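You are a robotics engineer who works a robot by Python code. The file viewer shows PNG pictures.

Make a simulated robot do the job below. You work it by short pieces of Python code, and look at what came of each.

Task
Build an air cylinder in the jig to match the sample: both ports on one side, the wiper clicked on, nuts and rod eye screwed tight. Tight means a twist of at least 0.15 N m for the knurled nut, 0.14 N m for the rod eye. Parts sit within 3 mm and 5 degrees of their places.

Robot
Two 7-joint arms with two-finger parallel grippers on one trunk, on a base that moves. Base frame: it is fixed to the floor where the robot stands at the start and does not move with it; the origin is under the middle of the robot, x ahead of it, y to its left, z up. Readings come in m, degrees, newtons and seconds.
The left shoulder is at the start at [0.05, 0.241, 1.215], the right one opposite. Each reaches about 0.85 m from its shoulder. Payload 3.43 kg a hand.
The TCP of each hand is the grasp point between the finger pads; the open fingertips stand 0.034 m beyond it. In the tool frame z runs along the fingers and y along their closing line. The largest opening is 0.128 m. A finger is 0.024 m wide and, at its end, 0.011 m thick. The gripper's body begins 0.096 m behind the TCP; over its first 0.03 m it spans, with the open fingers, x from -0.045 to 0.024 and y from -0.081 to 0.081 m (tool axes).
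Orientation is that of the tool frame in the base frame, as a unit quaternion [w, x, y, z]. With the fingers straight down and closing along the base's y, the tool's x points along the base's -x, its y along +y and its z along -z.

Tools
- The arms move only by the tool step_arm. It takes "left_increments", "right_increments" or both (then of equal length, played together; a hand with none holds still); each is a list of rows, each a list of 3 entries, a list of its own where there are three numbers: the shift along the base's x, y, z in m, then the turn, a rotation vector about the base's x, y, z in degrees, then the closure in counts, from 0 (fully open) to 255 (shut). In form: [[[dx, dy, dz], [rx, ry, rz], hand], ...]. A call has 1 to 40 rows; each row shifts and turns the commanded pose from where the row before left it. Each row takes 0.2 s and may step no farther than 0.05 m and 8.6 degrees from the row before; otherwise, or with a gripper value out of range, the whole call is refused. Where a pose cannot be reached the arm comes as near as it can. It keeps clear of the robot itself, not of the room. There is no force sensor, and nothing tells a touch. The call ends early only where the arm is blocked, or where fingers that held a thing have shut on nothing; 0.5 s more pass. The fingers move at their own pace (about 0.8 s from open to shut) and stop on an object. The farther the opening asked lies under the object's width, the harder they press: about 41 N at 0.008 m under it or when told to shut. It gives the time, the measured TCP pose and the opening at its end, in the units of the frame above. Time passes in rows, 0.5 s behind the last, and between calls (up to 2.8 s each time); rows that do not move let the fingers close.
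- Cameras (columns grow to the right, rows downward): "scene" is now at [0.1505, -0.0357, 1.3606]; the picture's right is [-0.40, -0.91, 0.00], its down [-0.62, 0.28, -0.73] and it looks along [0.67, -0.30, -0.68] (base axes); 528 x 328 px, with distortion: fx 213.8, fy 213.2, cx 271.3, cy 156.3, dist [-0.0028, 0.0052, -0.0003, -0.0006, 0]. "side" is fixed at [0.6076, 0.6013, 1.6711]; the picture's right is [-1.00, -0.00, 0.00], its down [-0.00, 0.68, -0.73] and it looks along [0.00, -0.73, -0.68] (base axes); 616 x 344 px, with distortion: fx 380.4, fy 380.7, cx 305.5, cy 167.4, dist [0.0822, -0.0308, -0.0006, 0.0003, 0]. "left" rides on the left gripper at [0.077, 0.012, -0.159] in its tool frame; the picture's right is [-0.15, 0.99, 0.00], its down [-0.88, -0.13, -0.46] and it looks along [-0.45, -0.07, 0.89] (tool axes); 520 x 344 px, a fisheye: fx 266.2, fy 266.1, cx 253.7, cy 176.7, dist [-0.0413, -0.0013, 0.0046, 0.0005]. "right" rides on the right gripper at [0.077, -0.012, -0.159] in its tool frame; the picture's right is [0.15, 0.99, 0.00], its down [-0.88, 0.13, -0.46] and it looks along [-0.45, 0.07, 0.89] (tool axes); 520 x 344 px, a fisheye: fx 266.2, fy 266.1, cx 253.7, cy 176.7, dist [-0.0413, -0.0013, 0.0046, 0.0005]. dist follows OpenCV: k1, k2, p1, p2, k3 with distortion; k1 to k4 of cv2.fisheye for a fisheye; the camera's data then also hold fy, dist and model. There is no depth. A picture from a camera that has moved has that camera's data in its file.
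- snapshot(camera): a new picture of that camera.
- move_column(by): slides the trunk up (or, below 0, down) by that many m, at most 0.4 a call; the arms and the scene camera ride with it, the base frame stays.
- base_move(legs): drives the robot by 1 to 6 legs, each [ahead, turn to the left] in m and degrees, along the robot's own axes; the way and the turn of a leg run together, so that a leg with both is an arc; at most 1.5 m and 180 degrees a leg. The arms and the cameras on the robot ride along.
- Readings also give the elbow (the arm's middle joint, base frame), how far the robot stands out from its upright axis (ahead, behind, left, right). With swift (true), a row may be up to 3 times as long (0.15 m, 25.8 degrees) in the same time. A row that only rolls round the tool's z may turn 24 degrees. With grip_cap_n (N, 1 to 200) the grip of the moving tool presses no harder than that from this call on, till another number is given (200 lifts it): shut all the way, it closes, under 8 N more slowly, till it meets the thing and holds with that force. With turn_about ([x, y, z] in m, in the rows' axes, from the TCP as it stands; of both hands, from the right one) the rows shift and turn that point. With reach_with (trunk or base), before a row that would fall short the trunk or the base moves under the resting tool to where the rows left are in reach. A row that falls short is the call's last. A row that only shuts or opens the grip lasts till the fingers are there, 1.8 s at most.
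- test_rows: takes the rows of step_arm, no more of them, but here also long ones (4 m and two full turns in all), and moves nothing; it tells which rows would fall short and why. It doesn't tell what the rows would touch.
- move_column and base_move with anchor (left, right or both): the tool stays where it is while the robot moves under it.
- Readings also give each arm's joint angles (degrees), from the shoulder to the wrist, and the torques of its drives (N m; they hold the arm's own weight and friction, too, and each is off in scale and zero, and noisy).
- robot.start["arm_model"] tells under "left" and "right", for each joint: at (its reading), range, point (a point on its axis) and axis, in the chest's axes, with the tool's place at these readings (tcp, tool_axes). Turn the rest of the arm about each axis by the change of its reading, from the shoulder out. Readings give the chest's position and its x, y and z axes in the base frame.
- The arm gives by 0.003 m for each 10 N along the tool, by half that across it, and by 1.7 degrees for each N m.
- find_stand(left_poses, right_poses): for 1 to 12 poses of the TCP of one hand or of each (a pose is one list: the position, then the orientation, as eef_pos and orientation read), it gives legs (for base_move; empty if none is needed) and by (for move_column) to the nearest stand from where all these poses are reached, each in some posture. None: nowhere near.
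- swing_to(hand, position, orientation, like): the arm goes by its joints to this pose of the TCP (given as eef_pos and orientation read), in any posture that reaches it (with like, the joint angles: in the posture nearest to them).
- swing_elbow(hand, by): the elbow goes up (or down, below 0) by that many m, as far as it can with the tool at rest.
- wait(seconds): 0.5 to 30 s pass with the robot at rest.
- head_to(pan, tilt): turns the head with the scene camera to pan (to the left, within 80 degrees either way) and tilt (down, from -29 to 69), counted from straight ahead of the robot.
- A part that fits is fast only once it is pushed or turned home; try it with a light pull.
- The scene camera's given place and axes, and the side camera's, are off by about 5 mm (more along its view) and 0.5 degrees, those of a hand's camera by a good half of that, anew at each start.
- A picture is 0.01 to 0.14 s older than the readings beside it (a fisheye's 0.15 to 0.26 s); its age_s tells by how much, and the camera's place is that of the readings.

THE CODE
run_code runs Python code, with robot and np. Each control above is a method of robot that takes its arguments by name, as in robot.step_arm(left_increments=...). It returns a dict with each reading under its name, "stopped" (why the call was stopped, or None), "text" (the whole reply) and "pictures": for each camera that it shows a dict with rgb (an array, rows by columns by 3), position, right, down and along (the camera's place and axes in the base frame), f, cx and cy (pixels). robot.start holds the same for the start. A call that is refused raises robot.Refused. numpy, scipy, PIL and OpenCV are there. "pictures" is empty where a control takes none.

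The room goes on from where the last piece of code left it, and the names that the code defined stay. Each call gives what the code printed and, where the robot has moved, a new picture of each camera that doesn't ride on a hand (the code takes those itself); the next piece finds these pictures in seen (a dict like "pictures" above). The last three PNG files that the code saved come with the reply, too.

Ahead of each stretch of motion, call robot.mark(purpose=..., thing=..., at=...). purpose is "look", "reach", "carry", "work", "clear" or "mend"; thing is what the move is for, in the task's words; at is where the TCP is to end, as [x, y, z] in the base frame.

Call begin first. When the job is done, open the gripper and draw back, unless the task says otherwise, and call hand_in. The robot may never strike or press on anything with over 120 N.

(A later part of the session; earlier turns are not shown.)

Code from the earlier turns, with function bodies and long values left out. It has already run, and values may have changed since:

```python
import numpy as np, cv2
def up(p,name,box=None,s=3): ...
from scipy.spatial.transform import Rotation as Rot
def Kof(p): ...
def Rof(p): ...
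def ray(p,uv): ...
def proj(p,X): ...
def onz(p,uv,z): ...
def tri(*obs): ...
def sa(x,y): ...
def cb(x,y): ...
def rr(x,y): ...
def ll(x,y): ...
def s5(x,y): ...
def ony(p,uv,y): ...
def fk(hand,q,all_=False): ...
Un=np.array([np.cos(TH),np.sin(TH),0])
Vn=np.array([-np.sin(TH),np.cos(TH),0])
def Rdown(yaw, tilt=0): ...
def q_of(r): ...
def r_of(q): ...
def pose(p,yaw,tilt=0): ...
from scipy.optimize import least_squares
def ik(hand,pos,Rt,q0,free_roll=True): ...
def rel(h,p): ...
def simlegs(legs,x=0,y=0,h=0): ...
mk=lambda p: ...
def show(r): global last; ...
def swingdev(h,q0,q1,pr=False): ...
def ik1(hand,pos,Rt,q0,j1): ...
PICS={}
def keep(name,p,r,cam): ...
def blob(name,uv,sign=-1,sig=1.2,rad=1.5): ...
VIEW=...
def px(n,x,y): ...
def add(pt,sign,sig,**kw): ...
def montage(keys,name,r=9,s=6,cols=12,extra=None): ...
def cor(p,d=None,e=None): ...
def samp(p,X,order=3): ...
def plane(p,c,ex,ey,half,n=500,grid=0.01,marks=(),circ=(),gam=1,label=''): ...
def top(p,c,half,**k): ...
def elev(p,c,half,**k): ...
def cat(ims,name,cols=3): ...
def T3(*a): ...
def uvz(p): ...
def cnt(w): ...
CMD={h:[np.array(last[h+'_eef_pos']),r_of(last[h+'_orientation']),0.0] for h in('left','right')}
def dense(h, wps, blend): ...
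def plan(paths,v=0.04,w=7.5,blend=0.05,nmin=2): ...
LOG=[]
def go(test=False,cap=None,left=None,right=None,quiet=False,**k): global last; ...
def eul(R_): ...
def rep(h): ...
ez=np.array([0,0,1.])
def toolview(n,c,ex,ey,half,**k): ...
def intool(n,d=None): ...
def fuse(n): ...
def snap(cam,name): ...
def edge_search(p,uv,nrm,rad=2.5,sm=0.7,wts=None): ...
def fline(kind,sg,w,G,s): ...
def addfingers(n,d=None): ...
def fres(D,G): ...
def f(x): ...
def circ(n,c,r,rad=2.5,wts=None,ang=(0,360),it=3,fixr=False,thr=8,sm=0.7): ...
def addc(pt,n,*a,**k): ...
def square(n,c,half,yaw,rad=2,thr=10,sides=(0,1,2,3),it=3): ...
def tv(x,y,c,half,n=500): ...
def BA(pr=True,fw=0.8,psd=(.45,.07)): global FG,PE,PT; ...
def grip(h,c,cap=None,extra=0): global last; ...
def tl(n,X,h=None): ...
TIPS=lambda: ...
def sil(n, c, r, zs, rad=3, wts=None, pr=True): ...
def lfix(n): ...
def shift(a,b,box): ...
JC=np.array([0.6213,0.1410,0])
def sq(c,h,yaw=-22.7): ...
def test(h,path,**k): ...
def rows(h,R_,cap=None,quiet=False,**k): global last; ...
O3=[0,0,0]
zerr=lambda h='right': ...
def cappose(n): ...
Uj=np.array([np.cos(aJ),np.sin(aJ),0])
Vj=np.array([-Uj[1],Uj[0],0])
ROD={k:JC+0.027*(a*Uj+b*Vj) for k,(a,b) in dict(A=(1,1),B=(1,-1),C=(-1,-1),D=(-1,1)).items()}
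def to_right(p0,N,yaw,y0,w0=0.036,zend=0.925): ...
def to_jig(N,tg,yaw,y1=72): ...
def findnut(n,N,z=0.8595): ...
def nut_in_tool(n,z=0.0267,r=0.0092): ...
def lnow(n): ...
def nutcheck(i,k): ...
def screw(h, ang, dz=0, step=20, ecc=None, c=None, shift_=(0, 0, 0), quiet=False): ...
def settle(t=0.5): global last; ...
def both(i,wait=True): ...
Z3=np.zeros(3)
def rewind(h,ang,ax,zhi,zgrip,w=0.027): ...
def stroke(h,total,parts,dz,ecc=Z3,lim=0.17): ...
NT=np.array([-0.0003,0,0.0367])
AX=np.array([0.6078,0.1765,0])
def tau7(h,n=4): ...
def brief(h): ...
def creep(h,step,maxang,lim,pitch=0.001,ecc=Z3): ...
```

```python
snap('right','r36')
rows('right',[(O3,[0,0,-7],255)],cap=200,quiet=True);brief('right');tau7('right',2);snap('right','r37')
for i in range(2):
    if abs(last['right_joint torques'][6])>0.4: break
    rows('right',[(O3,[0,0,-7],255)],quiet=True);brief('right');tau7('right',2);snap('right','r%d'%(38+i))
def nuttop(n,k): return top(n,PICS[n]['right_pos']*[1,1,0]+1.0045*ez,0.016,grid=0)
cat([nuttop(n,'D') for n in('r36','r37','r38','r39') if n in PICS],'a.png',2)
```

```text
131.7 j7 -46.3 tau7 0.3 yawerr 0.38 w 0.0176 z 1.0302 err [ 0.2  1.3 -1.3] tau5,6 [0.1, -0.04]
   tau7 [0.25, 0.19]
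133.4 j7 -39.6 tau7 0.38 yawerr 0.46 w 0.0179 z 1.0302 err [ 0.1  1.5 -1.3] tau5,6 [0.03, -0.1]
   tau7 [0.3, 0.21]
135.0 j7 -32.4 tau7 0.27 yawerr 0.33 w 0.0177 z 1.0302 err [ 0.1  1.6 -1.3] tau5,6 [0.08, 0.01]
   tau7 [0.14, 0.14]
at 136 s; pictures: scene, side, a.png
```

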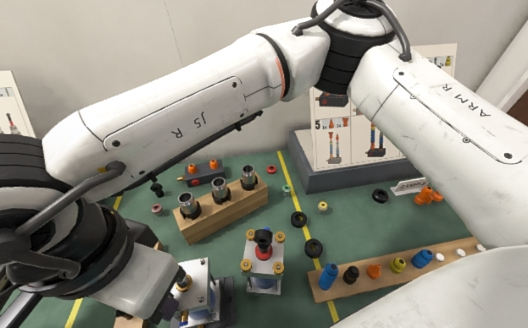

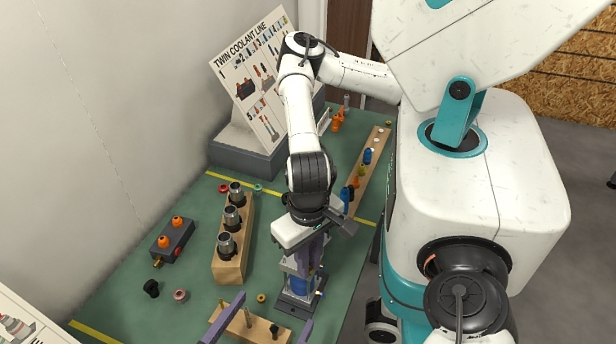

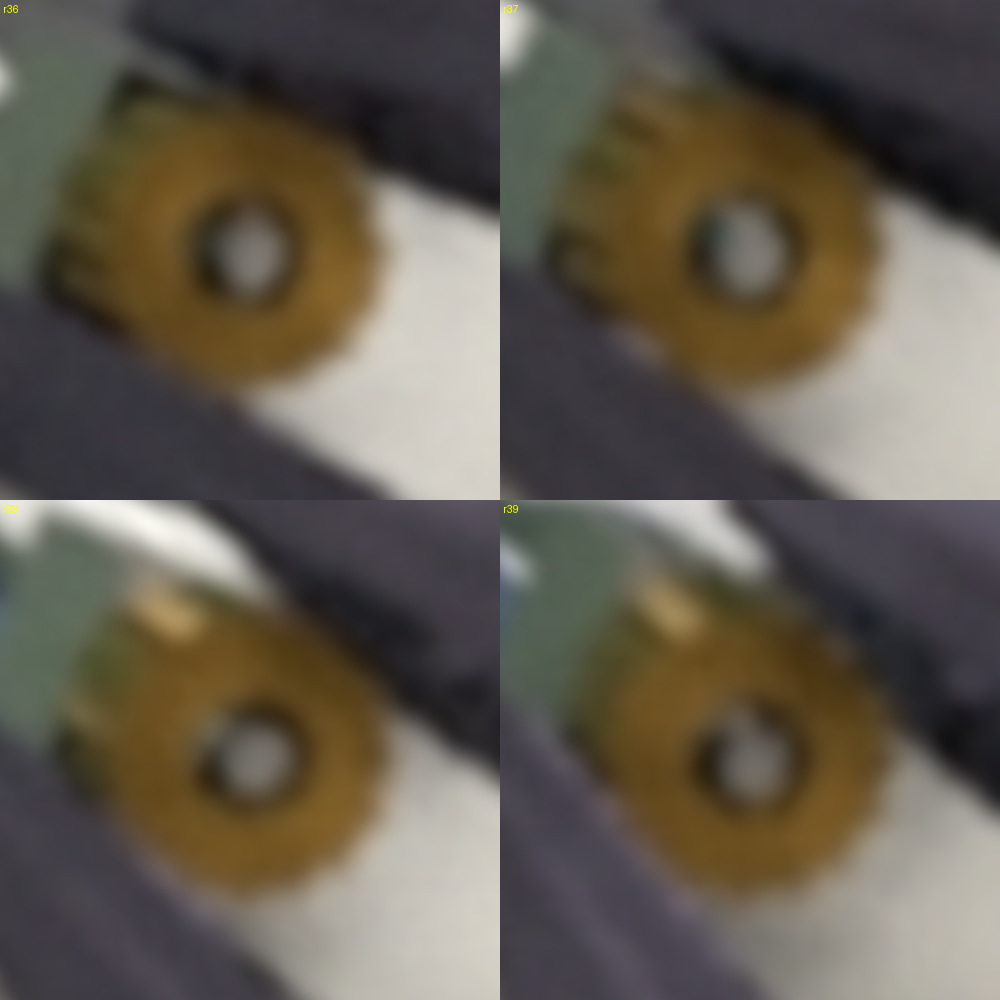

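```python
N2=findnut('r21',PT['n2'])*[1,1,0];findnut('r23',PT['n2'])
p0=CMD['right'][0]*[1,1,0];y0=eul(CMD['right'][1])[0]
N2c=N2+[0.001,0,0]
path=to_right(p0,N2c,-85,y0,0.03,zend=0.915)
ok=test('right',path) and test('right',path+[(N2c+0.887*ez,)]+to_jig(N2c,ROD['B']+1.045*ez,-85,80),v=0.075,w=16)
if ok:
    robot.mark(purpose='clear',thing='knurled nut',at=(p0+1.1*ez).tolist())
    rows('right',[(O3,O3,cnt(0.023)),([0,0,0.004],O3,cnt(0.023))])
    assert last['right_gripper_width']>0.021
    robot.mark(purpose='reach',thing='knurled nut',at=(N2+0.887*ez).tolist())
    go(right=path,blend=0.045)
    both(40);h=findnut('r40',N2);up(PICS['r40'],'a.png',None,2);up(PICS['l40'],'b.png',(180,20,330,140),6)
```

```text
outline (array([ 0.322 , -0.5074,  0.8595]), np.float64(0.009305527026350645), 72, 0.08595955046817227) [ 65.0385 -79.1323  65.7854] 
hole [ 0.3221 -0.5071  0.8595] [ 65.1864 -78.8693  65.7849]
outline (array([ 0.3217, -0.5068,  0.8595]), np.float64(0.009320765226867587), 72, 0.07876172143581783) [ 62.5818 -80.2425  27.121 ] 
hole [ 0.3217 -0.5062  0.8595] [ 63.0901 -79.8859  27.1202]
21 every row is in reach 
28 every row is in reach 
136.9 right [0.6069, 0.1767, 1.0341] [-50.82  -0.05  -0.1 ] err mm [-0.9  0.2 -1.4] deg [-0.1   0.05  0.18] w 0.0228 
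    q [106.6, -2.2, -92.2, 106.1, -74.6, 82.9, -32.5] tau [7.0, 2.26, 4.05, -0.97, 0.0, 0.05, -0.05]
142.4 right [0.3232, -0.5078, 0.9141] [-85.06  -0.08  -0.08] err mm [ 0.1 -0.7 -0.9] deg [-0.08  0.08 -0.06] w 0.0354 
    q [101.0, 131.2, -103.8, 102.3, -98.4, 86.2, -133.0] tau [-2.56, -1.63, 4.24, 1.15, -0.09, -0.08, 0.02]
right fused [ 0.3223 -0.508   0.9139] [-85.13  -0.04  -0.15] cmd [ 0.3231 -0.5071  0.915 ]
142.9 right [0.3231, -0.5076, 0.914] [-85.06  -0.15  -0.17] err mm [-0.  -0.5 -1. ] deg [-0.17  0.15 -0.06] w 0.0354 
    q [100.9, 131.3, -103.8, 102.5, -98.5, 86.2, -132.9] tau [-2.47, -1.92, 4.37, 1.21, -0.03, 0.07, 0.01]
outline (array([ 0.3222, -0.5064,  0.8595]), np.float64(0.009162016723245705), 72, 0.08723654463737596) [ 1.633   0.1951 54.4125] 
hole [ 0.3223 -0.5061  0.8595] [ 1.8842  0.3322 54.412 ]
at 143 s; pictures: scene, side, a.png, b.png
```

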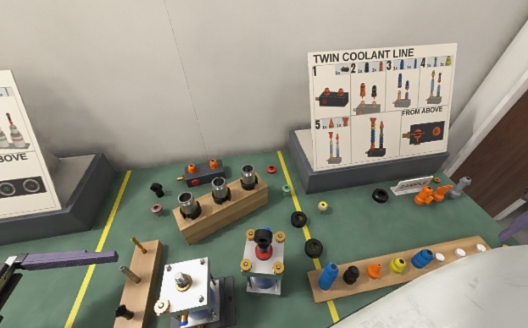

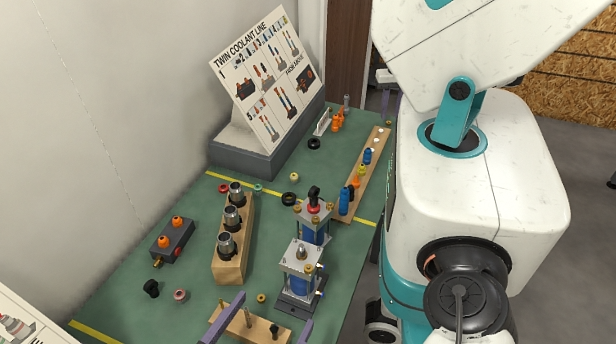

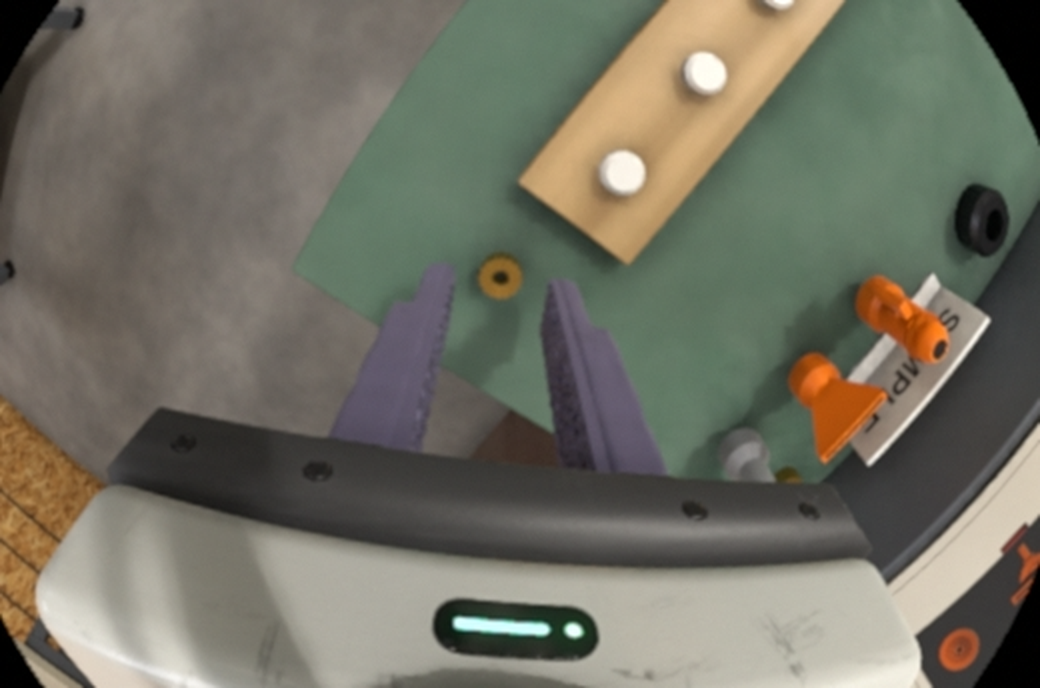

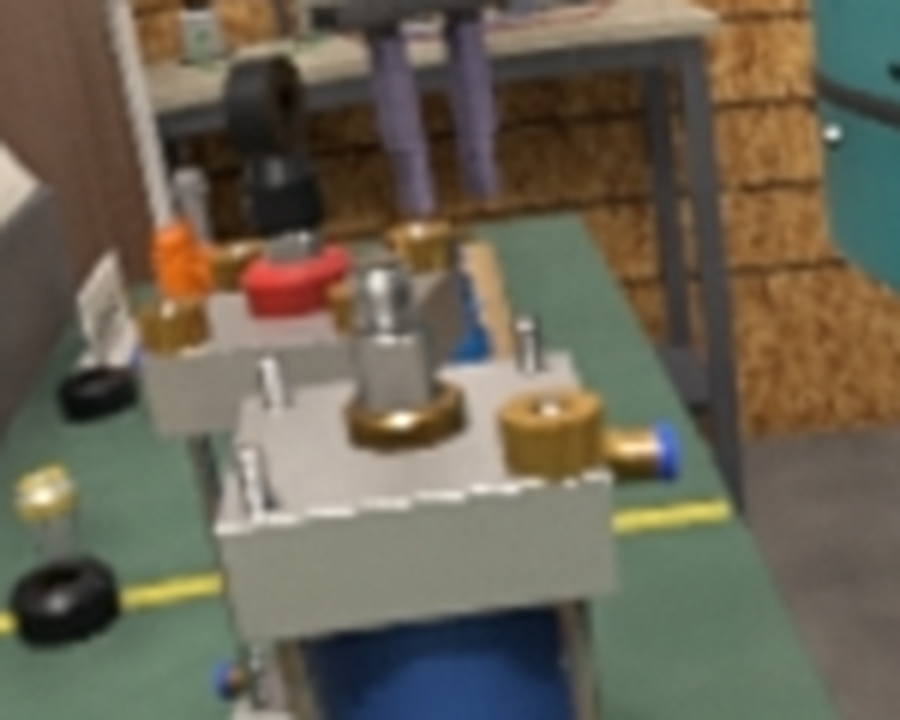

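```python
def pick_nut(n,N,h='right',z=0.8868):
    p=PICS[n];o=circ(n,N*[1,1,0]+0.8603*ez,0.0092,wts=(-1,-.3,.5),rad=3);d=(o[0]-p[h+'_pos'])*[1,1,0]
    go(**{h:[(CMD[h][0]*[1,1,0]+d+z*ez,None,cnt(0.03))]},v=0.014)
    settle();snap(h,n+'b');t=nut_in_tool(n+'b',0.026)
    if np.abs(t[:2]).max()<0.0025:
        grip(h,255);settle();snap(h,n+'c');t=nut_in_tool(n+'c',0.026);up(PICS[n+'c'],'a.png',(170,90,340,220),4);return t
    up(PICS[n+'b'],'a.png',None,2)
t=pick_nut('r40',h)
```

```text
144.2 right [0.3236, -0.5038, 0.8857] [-85.06  -0.15  -0.17] err mm [ 0.6  1.4 -1.1] deg [-0.17  0.15 -0.06] w 0.0298 
    q [102.8, 131.3, -109.6, 101.7, -100.5, 82.1, -132.6] tau [-2.48, -2.4, 4.19, 1.04, -0.02, 0.07, -0.04]
nut in tool [-1.44 -0.63 26.  ] 9.3 72 0.08
145.5 right [0.3236, -0.5037, 0.8858] [-85.06  -0.15  -0.17] err mm [ 0.6  1.5 -1. ] deg [-0.17  0.15 -0.06] w 0.0168 
    q [102.7, 131.2, -109.6, 101.8, -100.5, 82.1, -132.6] tau [-1.9, -2.74, 4.21, 1.19, -0.05, 0.05, -0.01]
nut in tool [-1.59 -0.27 26.  ] 9.09 67 0.09
at 146 s; pictures: scene, side, a.png
```

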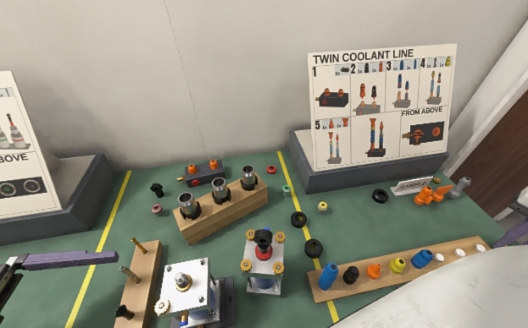

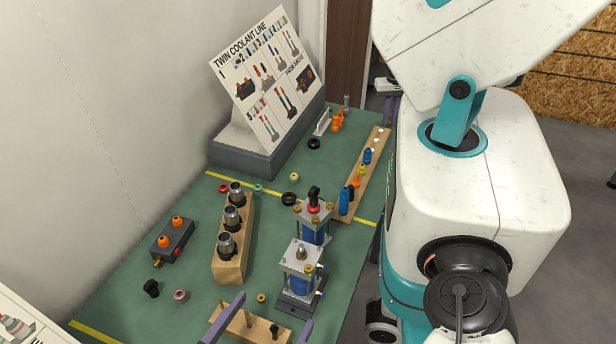

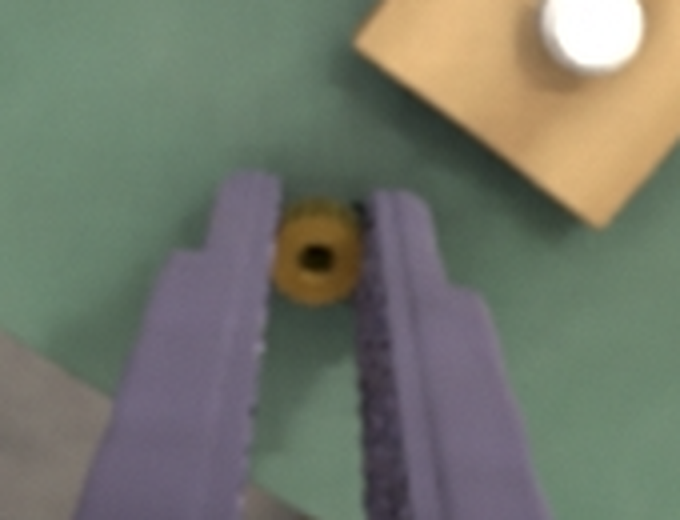

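```python
OFF=np.array([0.0011,0.0002,0])
def nutcheck(i,k,zt=0.0257,h='right'):
    n='r%s'%i;p=PICS[n];t=nut_in_tool(n,zt);X=p['right_pos']+p['right_R']@(t+[0,0,0.011])
    o=square(n,JC+0.9935*ez+[.001,.001,0],0.035,-22.7,rad=4);print('cap',o)
    d=X-(ROD[k]-JC+o[0]);print('nut bottom',X,'off rod u,v mm',round(d@Uj*1000,2),round(d@Vj*1000,2))
    ims=[top(n,JC+0.9935*ez,0.06,marks=sq(o[0],o[1]/1000,o[2]),n=600)]
    try: ims.append(elev(lnow('l%s'%i),ROD[k]+1.005*ez,0.025,grid=0.005,n=600))
    except Exception as e: print(e)
    cat(ims,'a.png');return d*[1,1,0]
NT=np.array([-0.0013,-0.0002,0.0362])
tg=ROD['B']+OFF+1.009*ez-Rdown(70).apply(NT)
path=to_jig(CMD['right'][0]*[1,1,0],tg,-85,70)
if test('right',path):
    robot.mark(purpose='carry',thing='knurled nut',at=(ROD['B']+1.034*ez).tolist())
    go(right=path,blend=0.04,w=8.2)
    both(41);d=nutcheck(41,'B',0.0252)
```

```text
21 every row is in reach 
151.9 right [0.6375, 0.1051, 1.0431] [70.05  0.13 -0.19] err mm [ 1.2  0.3 -2.1] deg [-0.19 -0.13  0.05] w 0.0168 
    q [98.5, 11.3, -85.5, 111.6, -80.2, 92.7, -159.6] tau [7.6, -0.17, 4.22, -0.32, -0.05, -0.05, 0.05]
right fused [0.6361 0.105  1.0434] [69.99  0.09 -0.22] cmd [0.6363 0.1048 1.0452]
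152.4 right [0.6373, 0.1056, 1.0432] [70.05  0.13 -0.19] err mm [ 1.   0.8 -2. ] deg [-0.19 -0.13  0.05] w 0.0168 
    q [98.5, 11.2, -85.5, 111.5, -80.2, 92.7, -159.5] tau [8.09, 0.48, 4.22, -0.6, -0.02, 0.05, -0.02]
nut in tool [-1.21 -0.1  25.2 ] 9.28 50 0.22
cap (array([0.6215, 0.1413, 0.9935]), np.float64(35.11778070949822), np.float64(-22.52798828426479), 79, np.float64(0.18248032881918164))
nut bottom [0.6367 0.106  1.0072] off rod u,v mm 0.57 0.22
at 152 s; pictures: scene, side, a.png
```

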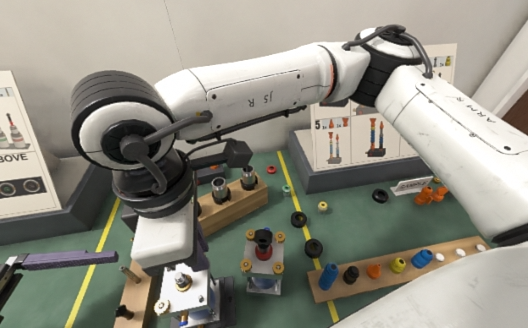

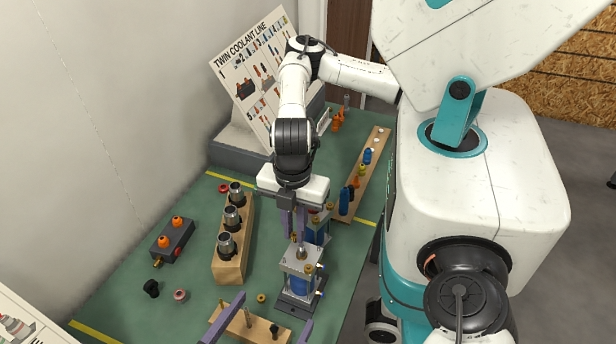

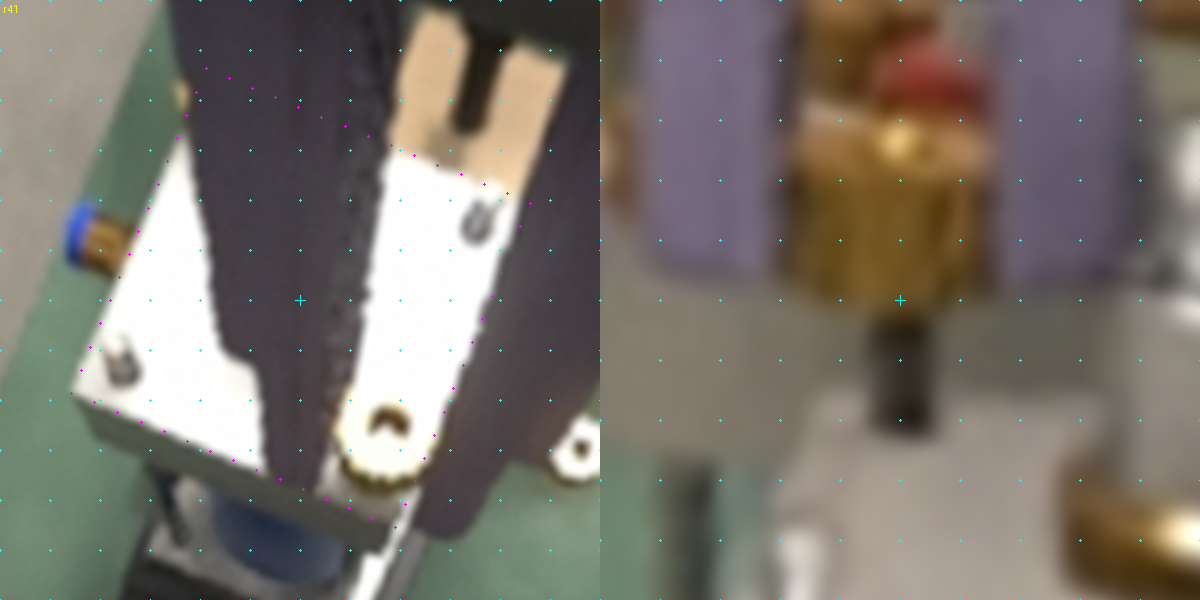

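```python
def seton(d,h='right',z=1.0318):
    p=CMD[h][0]-d
    go(**{h:[(p-0.001*ez,),(p*[1,1,0]+z*ez,)]},v=0.003,blend=0.0005)
    return last[h+'_eef_pos'][2]<1.0365
if seton(0.0008*Uj+0.0002*Vj):
    robot.mark(purpose='work',thing='knurled nut',at=(ROD['B']+1.030*ez).tolist())
    screw('right',-345,0.0005,step=22.5,ecc=NT)
both(42);d=nutcheck(42,'B',0.0252)
```

```text
154.0 right [0.6354, 0.1049, 1.0334] [70.05  0.04 -0.25] err mm [-0.1  0.   1.6] deg [-0.12 -0.23  0.05] w 0.0168 
    q [97.6, 11.3, -86.4, 112.1, -81.4, 92.0, -159.2] tau [5.35, -0.75, 2.66, 0.02, -0.15, -1.71, -0.05]
157.6 right [0.6362, 0.1054, 1.0326] [85.06  0.08 -0.08] err mm [0.3 0.6 0.3] deg [-0.08 -0.08  0.06] w 0.0167 
    q [131.0, 4.5, -116.3, 112.0, -54.7, 59.2, 172.1] tau [5.32, 0.79, 2.9, -1.65, 0.11, -1.36, 0.03]
right fused [0.6356 0.1041 1.0327] [85.05  0.19 -0.13] cmd [0.6359 0.1048 1.0323]
158.1 right [0.6363, 0.1054, 1.0326] [85.06  0.24 -0.09] err mm [0.4 0.6 0.3] deg [-0.25 -0.07  0.06] w 0.0167 
    q [131.0, 4.4, -116.3, 111.9, -54.6, 59.3, 172.1] tau [5.23, 0.92, 2.63, -1.66, 0.05, -1.3, 0.04]
nut in tool [-0.85  0.11 25.2 ] 8.88 63 0.08
cap (array([0.6211, 0.1415, 0.9935]), np.float64(34.85631840781603), np.float64(-22.573569923969735), 43, np.float64(0.10285777866192092))
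nut bottom [0.6356 0.1049 0.9965] off rod u,v mm 0.45 -1.28
at 158 s; pictures: scene, side, a.png
```

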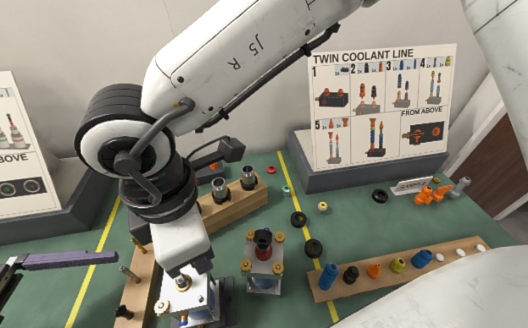

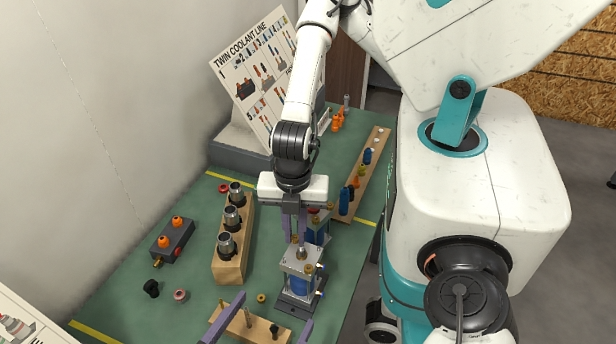

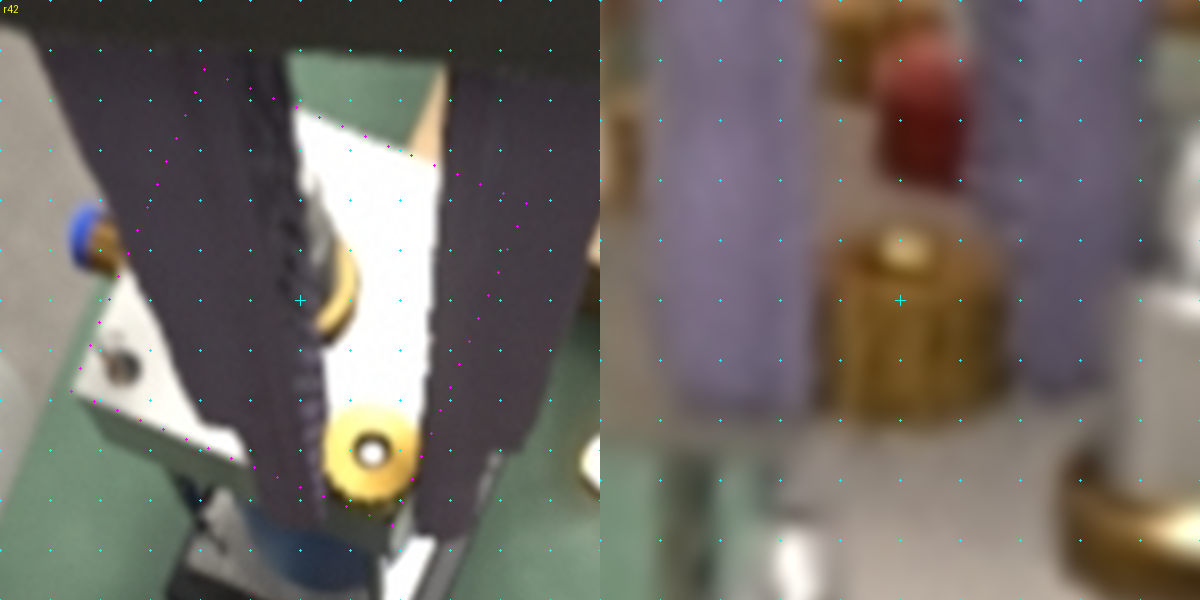

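```python
RBASE=Rot.from_euler('z',-10.4,degrees=True).as_matrix()
def jac(h,q,off=0.03):
    q=np.array(q,float);J=np.zeros((3,7));f=lambda q:(lambda T,A:T+A[:,2]*off)(*fk(h,q))
    for i in range(7): d=np.zeros(7);d[i]=.01;J[:,i]=(f(q+d)-f(q-d))/np.radians(.02)
    return RBASE@J
def greg(h,q):
    q=np.array(q,float)
    def f(q): T,A,pts=fk(h,q,True);return np.array([pts[2,2],pts[3,2],pts[4,2],pts[5,2],A[2,2],A[2,0]])
    return np.array([(f(q+np.eye(7)[i]*.01)-f(q-np.eye(7)[i]*.01))/np.radians(.02) for i in range(7)])
free=[r for r in LOG if r['right_gripper_width']>0.022 and abs(r['right_gripper_width']-0.0556)>0.002 and abs(r['right_gripper_width']-0.0694)>0.001]
Y=np.array([greg('right',r['right_joint angles']) for r in free]);Tq=np.array([r['right_joint torques'] for r in free])
s=least_squares(lambda x:np.r_[((Y@x[:6])*x[6:13]+x[13:]-Tq).ravel()/0.2,(x[6:13]-1)/0.05,x[13:]/0.3],np.r_[np.zeros(6),np.ones(7),np.zeros(7)]);GM=s.x;print(len(free),GM.round(2),(s.fun[:-14].reshape(-1,7)*0.2).std(0))
def force(r=None,h='right'):
    r=r or last;q=r[h+'_joint angles'];e=(np.array(r[h+'_joint torques'])-GM[13:])/GM[6:13]-greg(h,q)@GM[:6];w=1/np.array([.35,.4,.2,.2,.08,.1,1])
    return np.linalg.lstsq(jac(h,q).T*w[:,None],e*w,rcond=None)[0]
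for r in LOG[-45:]: print(r['t'],r['right_eef_pos'],force(r).round(1))
```

```text
15 [50.27  1.86 -0.86 15.91  0.85  0.01  0.89  1.13  0.96  0.99  1.    1.    1.   -0.55  0.12 -0.36  0.43 -0.04  0.02  0.  ] [0.1006 0.3397 0.0818 0.1483 0.0341 0.0824 0.0307]
49.8 [0.5815, -0.2879, 0.8928] [ 0.  -0.2  0.5]
54.0 [0.6228, 0.1413, 1.0819] [-0.   0.1  2.3]
55.7 [0.6236, 0.1415, 1.0472] [0.3 0.8 1.4]
57.0 [0.6235, 0.1403, 1.0365] [0.  0.2 1.9]
58.6 [0.624, 0.1412, 1.0072] [ 0.6  2.1 -6.6]
59.5 [0.6236, 0.1409, 1.007] [ 0.   0.1 -0.1]
64.8 [0.4241, -0.5142, 0.9245] [-0.3  0.4  0.9]
66.0 [0.4251, -0.5137, 0.8868] [ 0.  -0.   0.1]
67.1 [0.4238, -0.5104, 0.8864] [-0.1 -0.1 -0. ]
72.5 [0.6059, 0.175, 1.0494] [ 0.3  0.4 -1.1]
73.6 [0.6088, 0.1758, 1.0436] [ 0.1  0.1 -0.3]
74.9 [0.6071, 0.1764, 1.036] [ 0.8  3.1 -1.4]
75.5 [0.6089, 0.1751, 1.0346] [ 0.9  4.3 -7.8]
76.7 [0.6061, 0.1782, 1.0337] [ 1.2  3.3 -6.8]
78.5 [0.6086, 0.1782, 1.0326] [ 0.5  3.9 -6.9]
80.9 [0.6083, 0.1761, 1.0347] [ 1.7  1.8 -6.7]
82.4 [0.6082, 0.1742, 1.0344] [0.1 2.2 8.1]
88.4 [0.6065, 0.1769, 1.0339] [ 0.1 -0.1  0.2]
90.2 [0.6063, 0.1775, 1.0323] [ 0.1 -0.7  0.2]
91.4 [0.6078, 0.1779, 1.0332] [-0.2 -0.2  0.4]
92.7 [0.6085, 0.1778, 1.0324] [-0.2  0.4  0.4]
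93.9 [0.6072, 0.1764, 1.0327] [ 0.5  1.  -2.1]
100.1 [0.6081, 0.1765, 1.033] [ 0.1 -0.2  0. ]
102.2 [0.6073, 0.1766, 1.0321] [-0.2  0.2  0.1]
104.3 [0.6086, 0.1777, 1.0317] [ 1.2 -0.3 -1.4]
110.3 [0.6071, 0.1752, 1.0306] [ 0.2 -0.3  0.4]
111.6 [0.6067, 0.178, 1.0311] [ 1.3 -1.7  0.7]
112.9 [0.6071, 0.1771, 1.0307] [-0.1 -0.4  0. ]
114.2 [0.6081, 0.177, 1.03] [-0.3  0.4  0.4]
115.3 [0.6076, 0.1763, 1.0308] [ 0.3  0.7 -0.1]
121.4 [0.6077, 0.1779, 1.0305] [-0.  -0.2  0.1]
122.3 [0.6077, 0.178, 1.0304] [-0.   0.3  0. ]
123.4 [0.6077, 0.178, 1.0303] [-0.1 -0.2  0.3]
126.4 [0.6079, 0.178, 1.0303] [ 0.1  0.3 -0. ]
129.0 [0.6078, 0.178, 1.0302] [ 0.1 -0.2 -0.2]
131.7 [0.608, 0.1778, 1.0302] [-0.2  0.   0. ]
133.4 [0.6079, 0.178, 1.0302] [0.  0.1 0.1]
135.0 [0.6079, 0.1781, 1.0302] [-0.2 -0.2 -0.3]
136.9 [0.6069, 0.1767, 1.0341] [ 0.  -0.2  0.1]
142.4 [0.3232, -0.5078, 0.9141] [ 0.1 -0.3 -0.7]
144.2 [0.3236, -0.5038, 0.8857] [-0.1  0.1 -0.2]
145.5 [0.3236, -0.5037, 0.8858] [ 0.1 -0.  -0.2]
151.9 [0.6375, 0.1051, 1.0431] [-0.1  0.4 -0.1]
154.0 [0.6354, 0.1049, 1.0334] [ 0.4  6.2 -9.8]
157.6 [0.6362, 0.1054, 1.0326] [ 0.5  5.  -7.3]
at 158 s; pictures: none, as the robot has not moved
```

```python
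def rundown(AX,ang,n=3,z0=1.0335,h='right'):
    for i in range(n):
        rewind(h,ang[0] if i==0 else ang[1],AX,1.038,z0-0.0008*i)
        if not 0.0155<last[h+'_gripper_width']<0.0195: print('bad grip');return False
        screw(h,-ang[1],-0.001,step=22.5,ecc=Z3,quiet=True);brief(h);F=force();print('   F',F.round(1))
        if last['stopped'] or abs(last[h+'_joint torques'][6])>0.2 or np.abs(F).max()>14: return False
    return True
rows('right',[([0,-0.0006,0.0045],O3,255)]);F=force();print(F)
AX=np.array([0.6362,0.1055,0])
if F[2]>2 and zerr()<-2:
    print(rundown(AX,(350,343)))
both(43);d=nutcheck(43,'B')
```

```text
158.6 right [0.6361, 0.1054, 1.0327] [85.06  0.24 -0.09] err mm [ 0.2  1.2 -4.1] deg [-0.25 -0.07  0.06] w 0.0167 
    q [132.6, 3.9, -117.3, 112.2, -53.0, 58.1, 171.2] tau [6.67, 2.58, 3.45, -2.01, 0.34, -0.65, 0.01]
[-0.9586  2.5459 -0.1998]
right fused [0.6353 0.1043 1.0329] [85.06  0.1  -0.23] cmd [0.6359 0.1042 1.0368]
159.1 right [0.6359, 0.1055, 1.0328] [85.06  0.07 -0.25] err mm [ 0.   1.3 -4. ] deg [-0.09 -0.24  0.06] w 0.0167 
    q [132.6, 3.9, -117.4, 112.2, -53.0, 57.9, 171.2] tau [7.52, 4.18, 3.61, -2.65, 0.08, 0.0, 0.0]
nut in tool [-1.03  0.13 25.7 ] 8.89 66 0.09
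cap (array([0.6209, 0.1418, 0.9935]), np.float64(34.916364624962114), np.float64(-22.48129071093941), 43, np.float64(0.09127107645200283))
nut bottom [0.6354 0.1053 0.9962] off rod u,v mm 0.36 -1.19
at 159 s; pictures: scene, side, a.png
```

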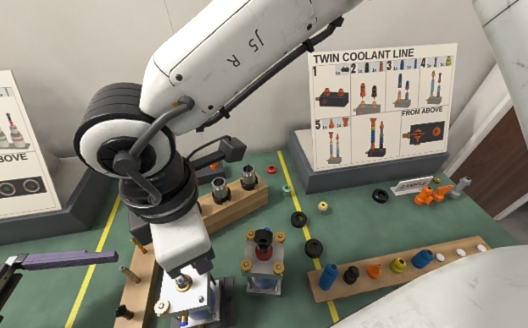

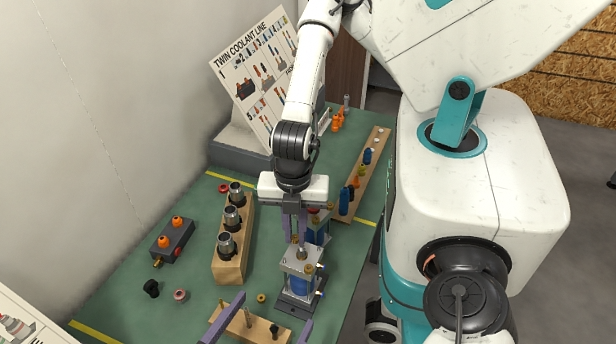

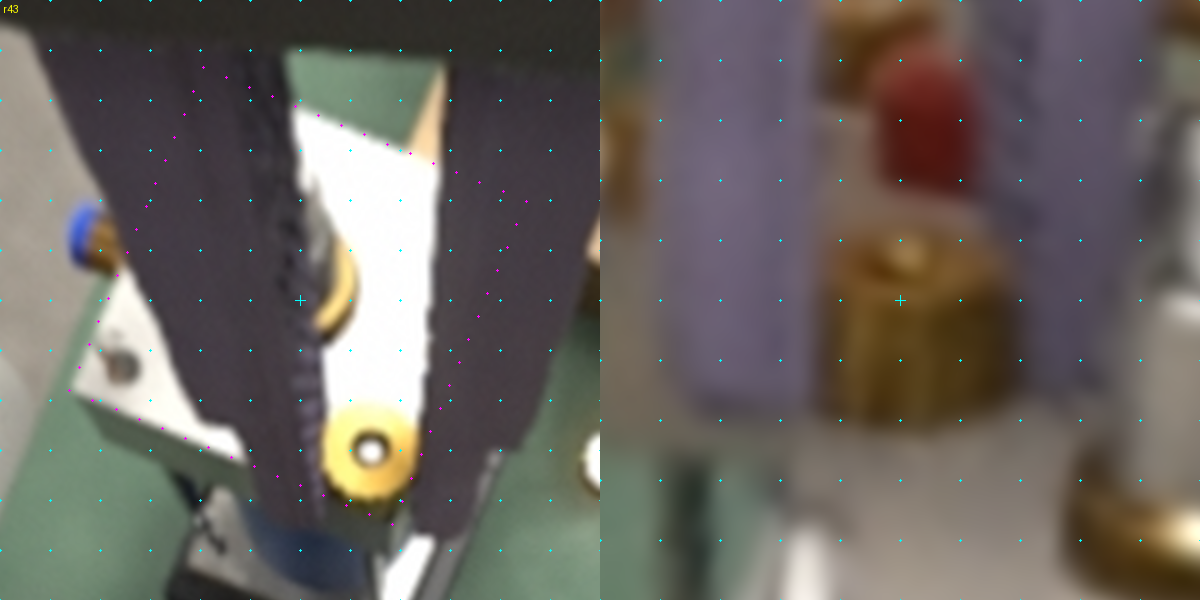

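```python
print(force())
print(rundown(AX,(351,344)))
both(44);d=nutcheck(44,'B')
```

```text
[-0.4879  0.0689  4.5573]
164.1 right [0.6356, 0.1058, 1.0318] [75.87 -0.25 -0.05] err mm [-0.6  0.3 -1.7] deg [ 0.23 -0.11 -0.13] w 0.0174 
    q [97.6, 11.4, -87.0, 112.0, -81.5, 91.2, -165.4] tau [7.64, 0.54, 4.09, -0.24, 0.15, 0.05, -0.02]
167.8 j7 166.6 tau7 0.05 yawerr 0.11 w 0.0174 z 1.0291 err [-0.2  0.4 -3.4] tau5,6 [0.07, 0.17]
   F [-0.7 -0.5  0.8]
172.8 right [0.6361, 0.1058, 1.0289] [76.19 -0.32  0.04] err mm [-0.1  0.3 -3.8] deg [ 0.32 -0.04  0.19] w 0.0176 
    q [96.7, 11.4, -86.3, 112.1, -82.1, 91.9, -165.5] tau [7.86, 0.34, 4.19, -0.16, -0.11, 0.1, 0.04]
176.6 j7 169.3 tau7 0.03 yawerr -0.54 w 0.0176 z 1.0298 err [-0.3  0.  -1.9] tau5,6 [0.43, -0.55]
   F [-1.6  2.1 -1.3]
181.5 right [0.6361, 0.1059, 1.0299] [76.03 -0.34 -0.12] err mm [-0.1  0.4 -2. ] deg [ 0.3  -0.2   0.03] w 0.0167 
    q [95.1, 11.4, -85.2, 112.3, -83.3, 93.2, -165.1] tau [7.56, 0.32, 4.09, 0.01, 0.14, -0.01, -0.02]
185.2 j7 171.5 tau7 0.08 yawerr -0.54 w 0.0165 z 1.028 err [-0.7 -0.3 -2.9] tau5,6 [0.06, -0.02]
   F [-0.5  0.1 -2.7]
True
right fused [0.6362 0.1046 1.0275] [91.4   0.11 -0.03] cmd [0.6362 0.1055 1.0309]
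185.8 right [0.6355, 0.1052, 1.028] [91.38  0.08  0.08] err mm [-0.7 -0.3 -2.9] deg [-0.08  0.08 -0.62] w 0.0165 
    q [121.9, 7.8, -109.1, 112.0, -63.8, 66.9, 171.6] tau [6.41, 1.48, 3.0, -1.15, 0.08, -0.07, -0.01]
nut in tool [-0.68  0.11 25.7 ] 9.17 67 0.16
cap (array([0.6207, 0.1412, 0.9935]), np.float64(34.33370890955935), np.float64(-21.31736205439979), 43, np.float64(0.2548058685967334))
nut bottom [0.6361 0.1052 0.9908] off rod u,v mm 1.03 -0.29
at 186 s; pictures: scene, side, a.png
```

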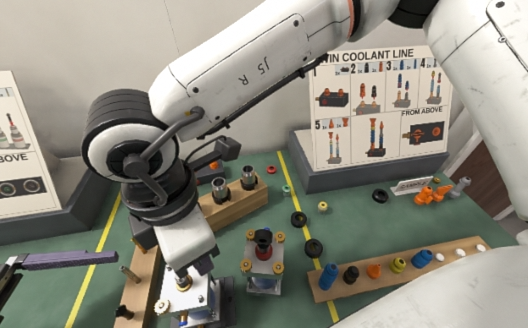

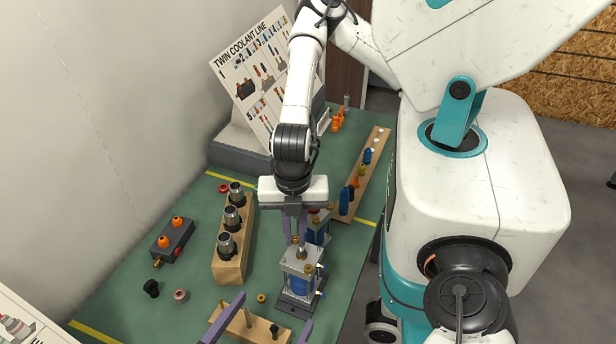

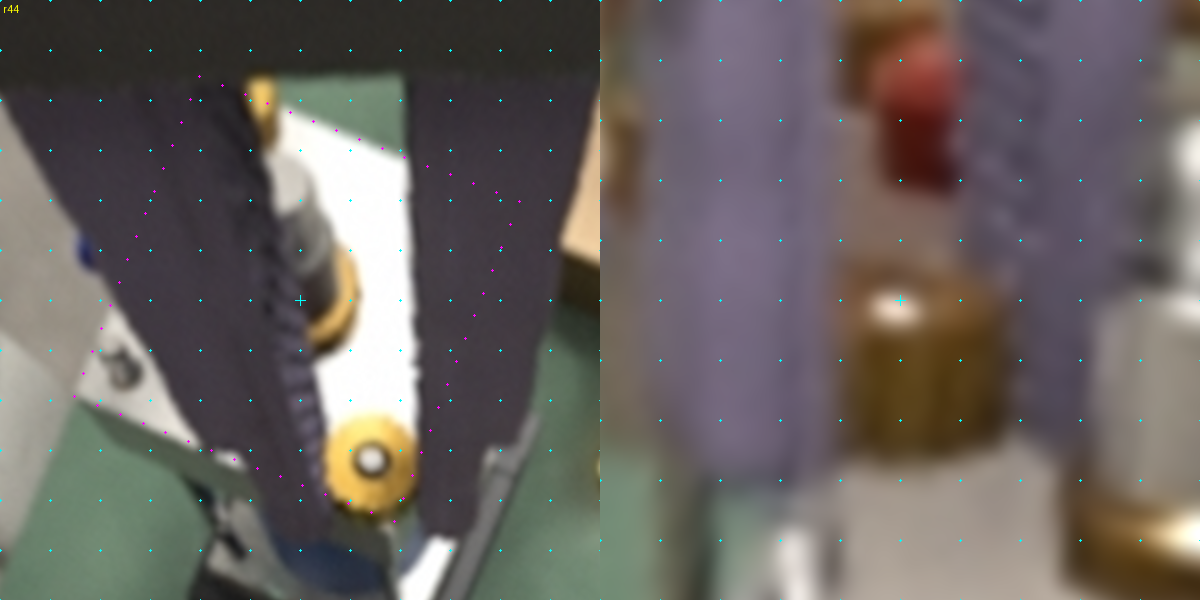

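```python
def tighten(h,first=44,step=14,need=2,lim=0.27,ecc=Z3,jmax=168):
    done=0;hits=0;a=first
    while last[h+'_joint angles'][6]+a<jmax:
        screw(h,-a,0,step=22.5,ecc=ecc,quiet=True);done+=a;brief(h);a=step
        if last['stopped']: break
        if abs(last[h+'_joint torques'][6])>lim: hits+=1
        if hits>=need: break
    print('turned',done,'hits',hits);return hits>=need
rewind('right',230,AX,1.039,1.0328)
print(tighten('right'));tau7('right',1);print(force())
```

```text
190.0 right [0.6363, 0.1061, 1.0287] [-38.17  -0.18  -0.18] err mm [ 0.1  0.6 -4.1] deg [-0.25 -0.03 -0.17] w 0.017 
    q [99.9, 11.2, -89.4, 111.9, -80.1, 88.8, -51.6] tau [7.87, 0.55, 4.26, -0.66, 0.0, -0.18, -0.07]
190.8 j7 -8.7 tau7 0.26 yawerr 0.35 w 0.0164 z 1.0286 err [ 0.2  1.  -4.2] tau5,6 [0.05, -0.27]
191.5 j7 5.3 tau7 0.23 yawerr -0.0 w 0.0164 z 1.0285 err [ 0.4  1.  -4.3] tau5,6 [0.05, -0.07]
192.0 j7 18.8 tau7 0.32 yawerr 0.37 w 0.0164 z 1.0285 err [ 0.5  1.  -4.3] tau5,6 [0.08, -0.12]
192.6 j7 32.3 tau7 0.4 yawerr 0.46 w 0.0164 z 1.0285 err [ 0.5  0.9 -4.3] tau5,6 [0.1, -0.01]
turned 86 hits 2
True
   tau7 [0.22]
[-0.1637 -0.2601  0.4574]
at 193 s; pictures: scene, side
```

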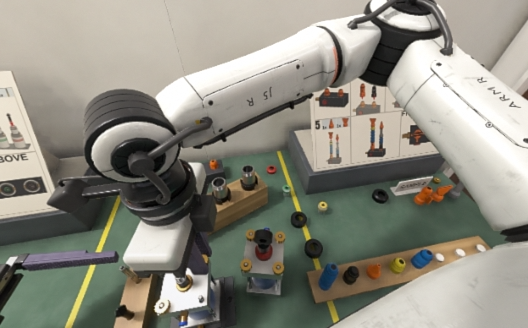

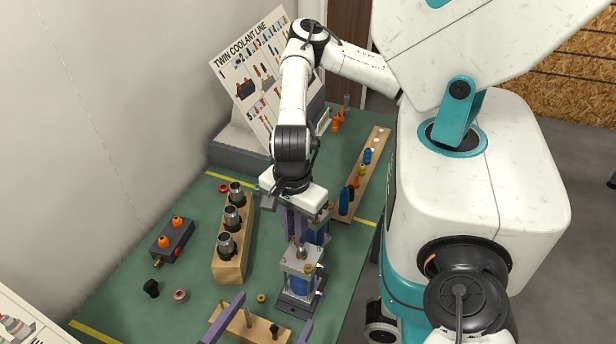

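```python
screw('right',-14,0,ecc=Z3,quiet=True);brief('right');tau7('right',3)
snap('right','r45');snap('left','l45')
N4=PT['n4']*[1,1,0]
for n in('r11','r16','r17'):
    print(onz(cor(n),blob(n,proj(cor(n),N4+0.8603*ez)[0],-1,1.3,3),0.8603))
VIEW['r16']=VIEW['r17']=VIEW['r40']=VIEW['r12']=(0,0,2)
for nm,o in dict(hose=[('c2',1402,538),('c1',1075,186),('s_side',1146,62),('r16',5,378)],hosebase=[('r21',742,612),('r11',672,648),('r40',742,452)],
  fan=[('r16',55,358),('r40',822,458),('r11',702,650)],fan2=[('r16',95,350),('r40',883,398),('r11',745,580)],valve=[('r21',1122,580),('r40',940,348),('r11',790,528),('r17',66,410)],
  sign=[('r21',1006,714),('r40',869,464),('r11',803,660),('c2',1298,530)],signfoot=[('r11',777,596),('r16',130,380)],base=[('r2',613,367),('c2',920,580),('s_side',848,405)],basetop=[('r2',588,408),('c2',922,527),('s_side',843,318)],basetop2=[('c2',1349,459),('c1',1052,62),('s_side',1058,22)],post=[('c2',1338,456),('c1',1035,45)]).items():
    X,e=T3(*o);print(nm,X,uvz(X),e)
print(uvz(N4))
cat([plane(n,N4+0.852*ez,-Vn,Un,0.1,grid=0.02) for n in('r11','r17','c21')],'a.png')
```

```text
193.6 j7 46.1 tau7 0.54 yawerr 0.56 w 0.0169 z 1.0283 err [ 0.2  2.  -4.5] tau5,6 [0.48, -0.51]
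   tau7 [0.43, 0.39, 0.32]
[ 0.527  -0.5929  0.8603]
[ 0.5267 -0.5877  0.8603]
[ 0.525  -0.5866  0.8603]
hose [ 0.4718 -0.5668  0.9315] [ 0.6575 -0.3339  0.9315] [0.4, 1.6, 0.8, 1.5]
hosebase [ 0.4699 -0.5669  0.8677] [ 0.6558 -0.3348  0.8677] [2.4, 2.9, 0.8]
fan [ 0.4859 -0.5373  0.9078] [ 0.6588 -0.3013  0.9078] [2.3, 0.9, 2.2]
fan2 [ 0.501  -0.4971  0.909 ] [ 0.6568 -0.2584  0.909 ] [3.4, 2.4, 1.3]
valve [ 0.5149 -0.4643  0.9188] [ 0.6566 -0.2228  0.9188] [0.7, 1.0, 1.0, 0.8]
sign [ 0.5322 -0.5304  0.9083] [ 0.6985 -0.2766  0.9083] [12.6, 9.5, 6.7, 1.3]
signfoot [ 0.5254 -0.5335  0.8627] [ 0.6936 -0.2822  0.8627] [4.0, 4.0]
base [ 0.7179 -0.2162  0.8547] [0.7448 0.0853 0.8547] [1.5, 1.3, 1.6]
basetop [ 0.7151 -0.2083  0.9461] [0.7392 0.0915 0.9461] [2.8, 4.4, 2.3]
basetop2 [ 0.5487 -0.6275  0.9363] [ 0.7521 -0.3593  0.9363] [2.6, 1.7, 0.9]
post [ 0.5569 -0.6207  0.941 ] [ 0.757  -0.3499  0.941 ] [0.2, 0.2]
[ 0.718  -0.3345  0.    ]
at 195 s; pictures: scene, side, a.png
```

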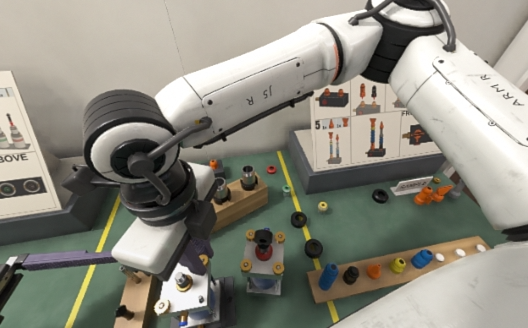

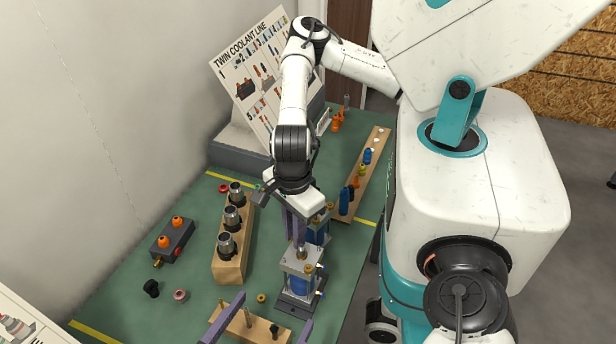

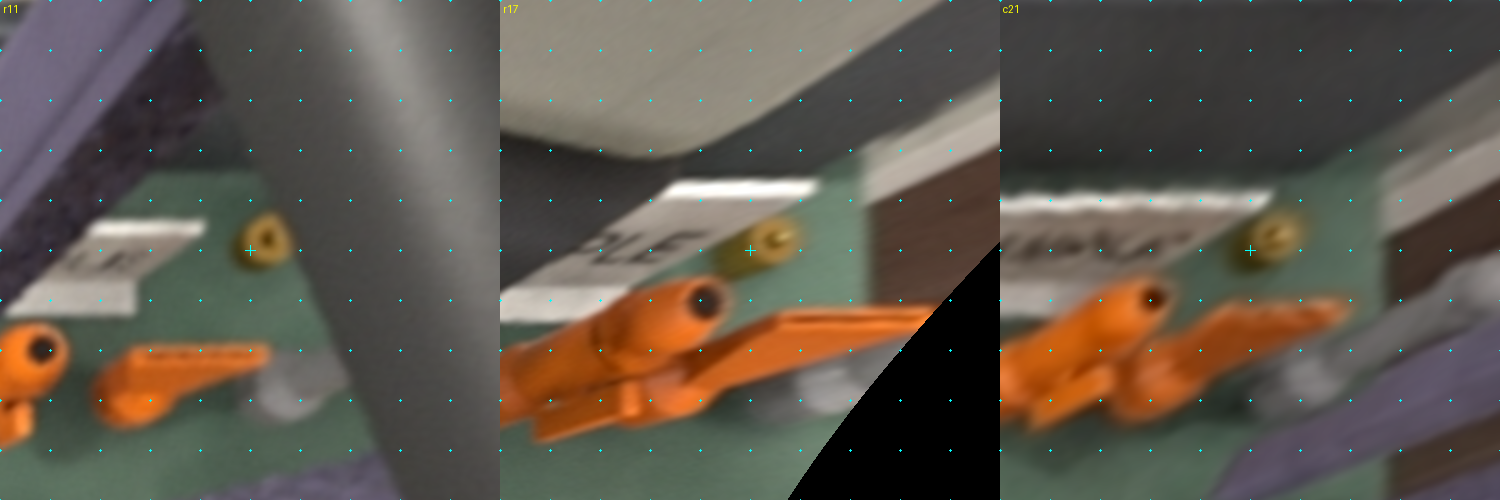

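```python
q=intool('r11');print('rail corners',onz(q,[px('r11',243,612),px('r11',1247,727)],-0.096))
# outline of the right hand as the fixed cameras see it, drawn in its tool frame
ims=[toolview('c1',(0.024,0,-0.12),(0,-1,0),(0,0,-1),0.11,hand='right'),toolview('c1',(0.085,0,-0.15),(0,-1,0),(0,0,-1),0.06,hand='right'),toolview('l5',(0.03,-0.012,-0.14),(1,0,0),(0,0,-1),0.1,hand='right')]
cat(ims,'a.png')
pl=[T3(('r2',557,425),('c2',944,510),('s_side',838,303),('r11',1372,117),('r3',278,50)),T3(('c2',1338,456),('c1',1035,45),('s_side',1050,25))]
pl+=[tri((cor('s_side'),(208.5,62)),(cor('s_scene'),(254,30)),(cor('l3'),px('l3',236,38))),tri((cor('s_side'),(281.5,4.5)),(cor('c2'),(456.5,43)))]
for X,e in pl: print(uvz(X),e)
N4=np.array([0.5267,-0.5915,0])
for yaw in(-50,-60,-200,-225):
    q_,e=ik('right',RBASE.T@(N4+0.887*ez-[0.3195,0.1473,1.214]),RBASE.T@Rdown(yaw).as_matrix(),np.array([90,90,-100,65,-90,80,-170-(yaw+50.)]),False);print(yaw,q_.round(0),round(e,2))
```

```text
rail corners [[ 0.0221 -0.0635 -0.096 ]
 [ 0.0221  0.0649 -0.096 ]]
[0.7515 0.0735 0.9462] [1.0, 3.0, 1.9, 1.2, 1.0]
[ 0.7565 -0.3492  0.9399] [1.1, 1.6, 2.8]
[0.8991 0.0735 1.2016] [2.2, 2.3, 4.1]
[ 0.8984 -0.3352  1.2051] [0.4, 0.4]
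-50 [  50.   87.  -66.   63.  -85.   75. -165.] 0.0
-60 [  54.   87.  -70.   63.  -84.   75. -155.] 0.0
-200 [ 57.  87. -73.  63. -84.  75. -15.] 0.0
-225 [ 57.  87. -73.  63. -84.  75.  10.] 0.0
at 195 s; pictures: a.png
```

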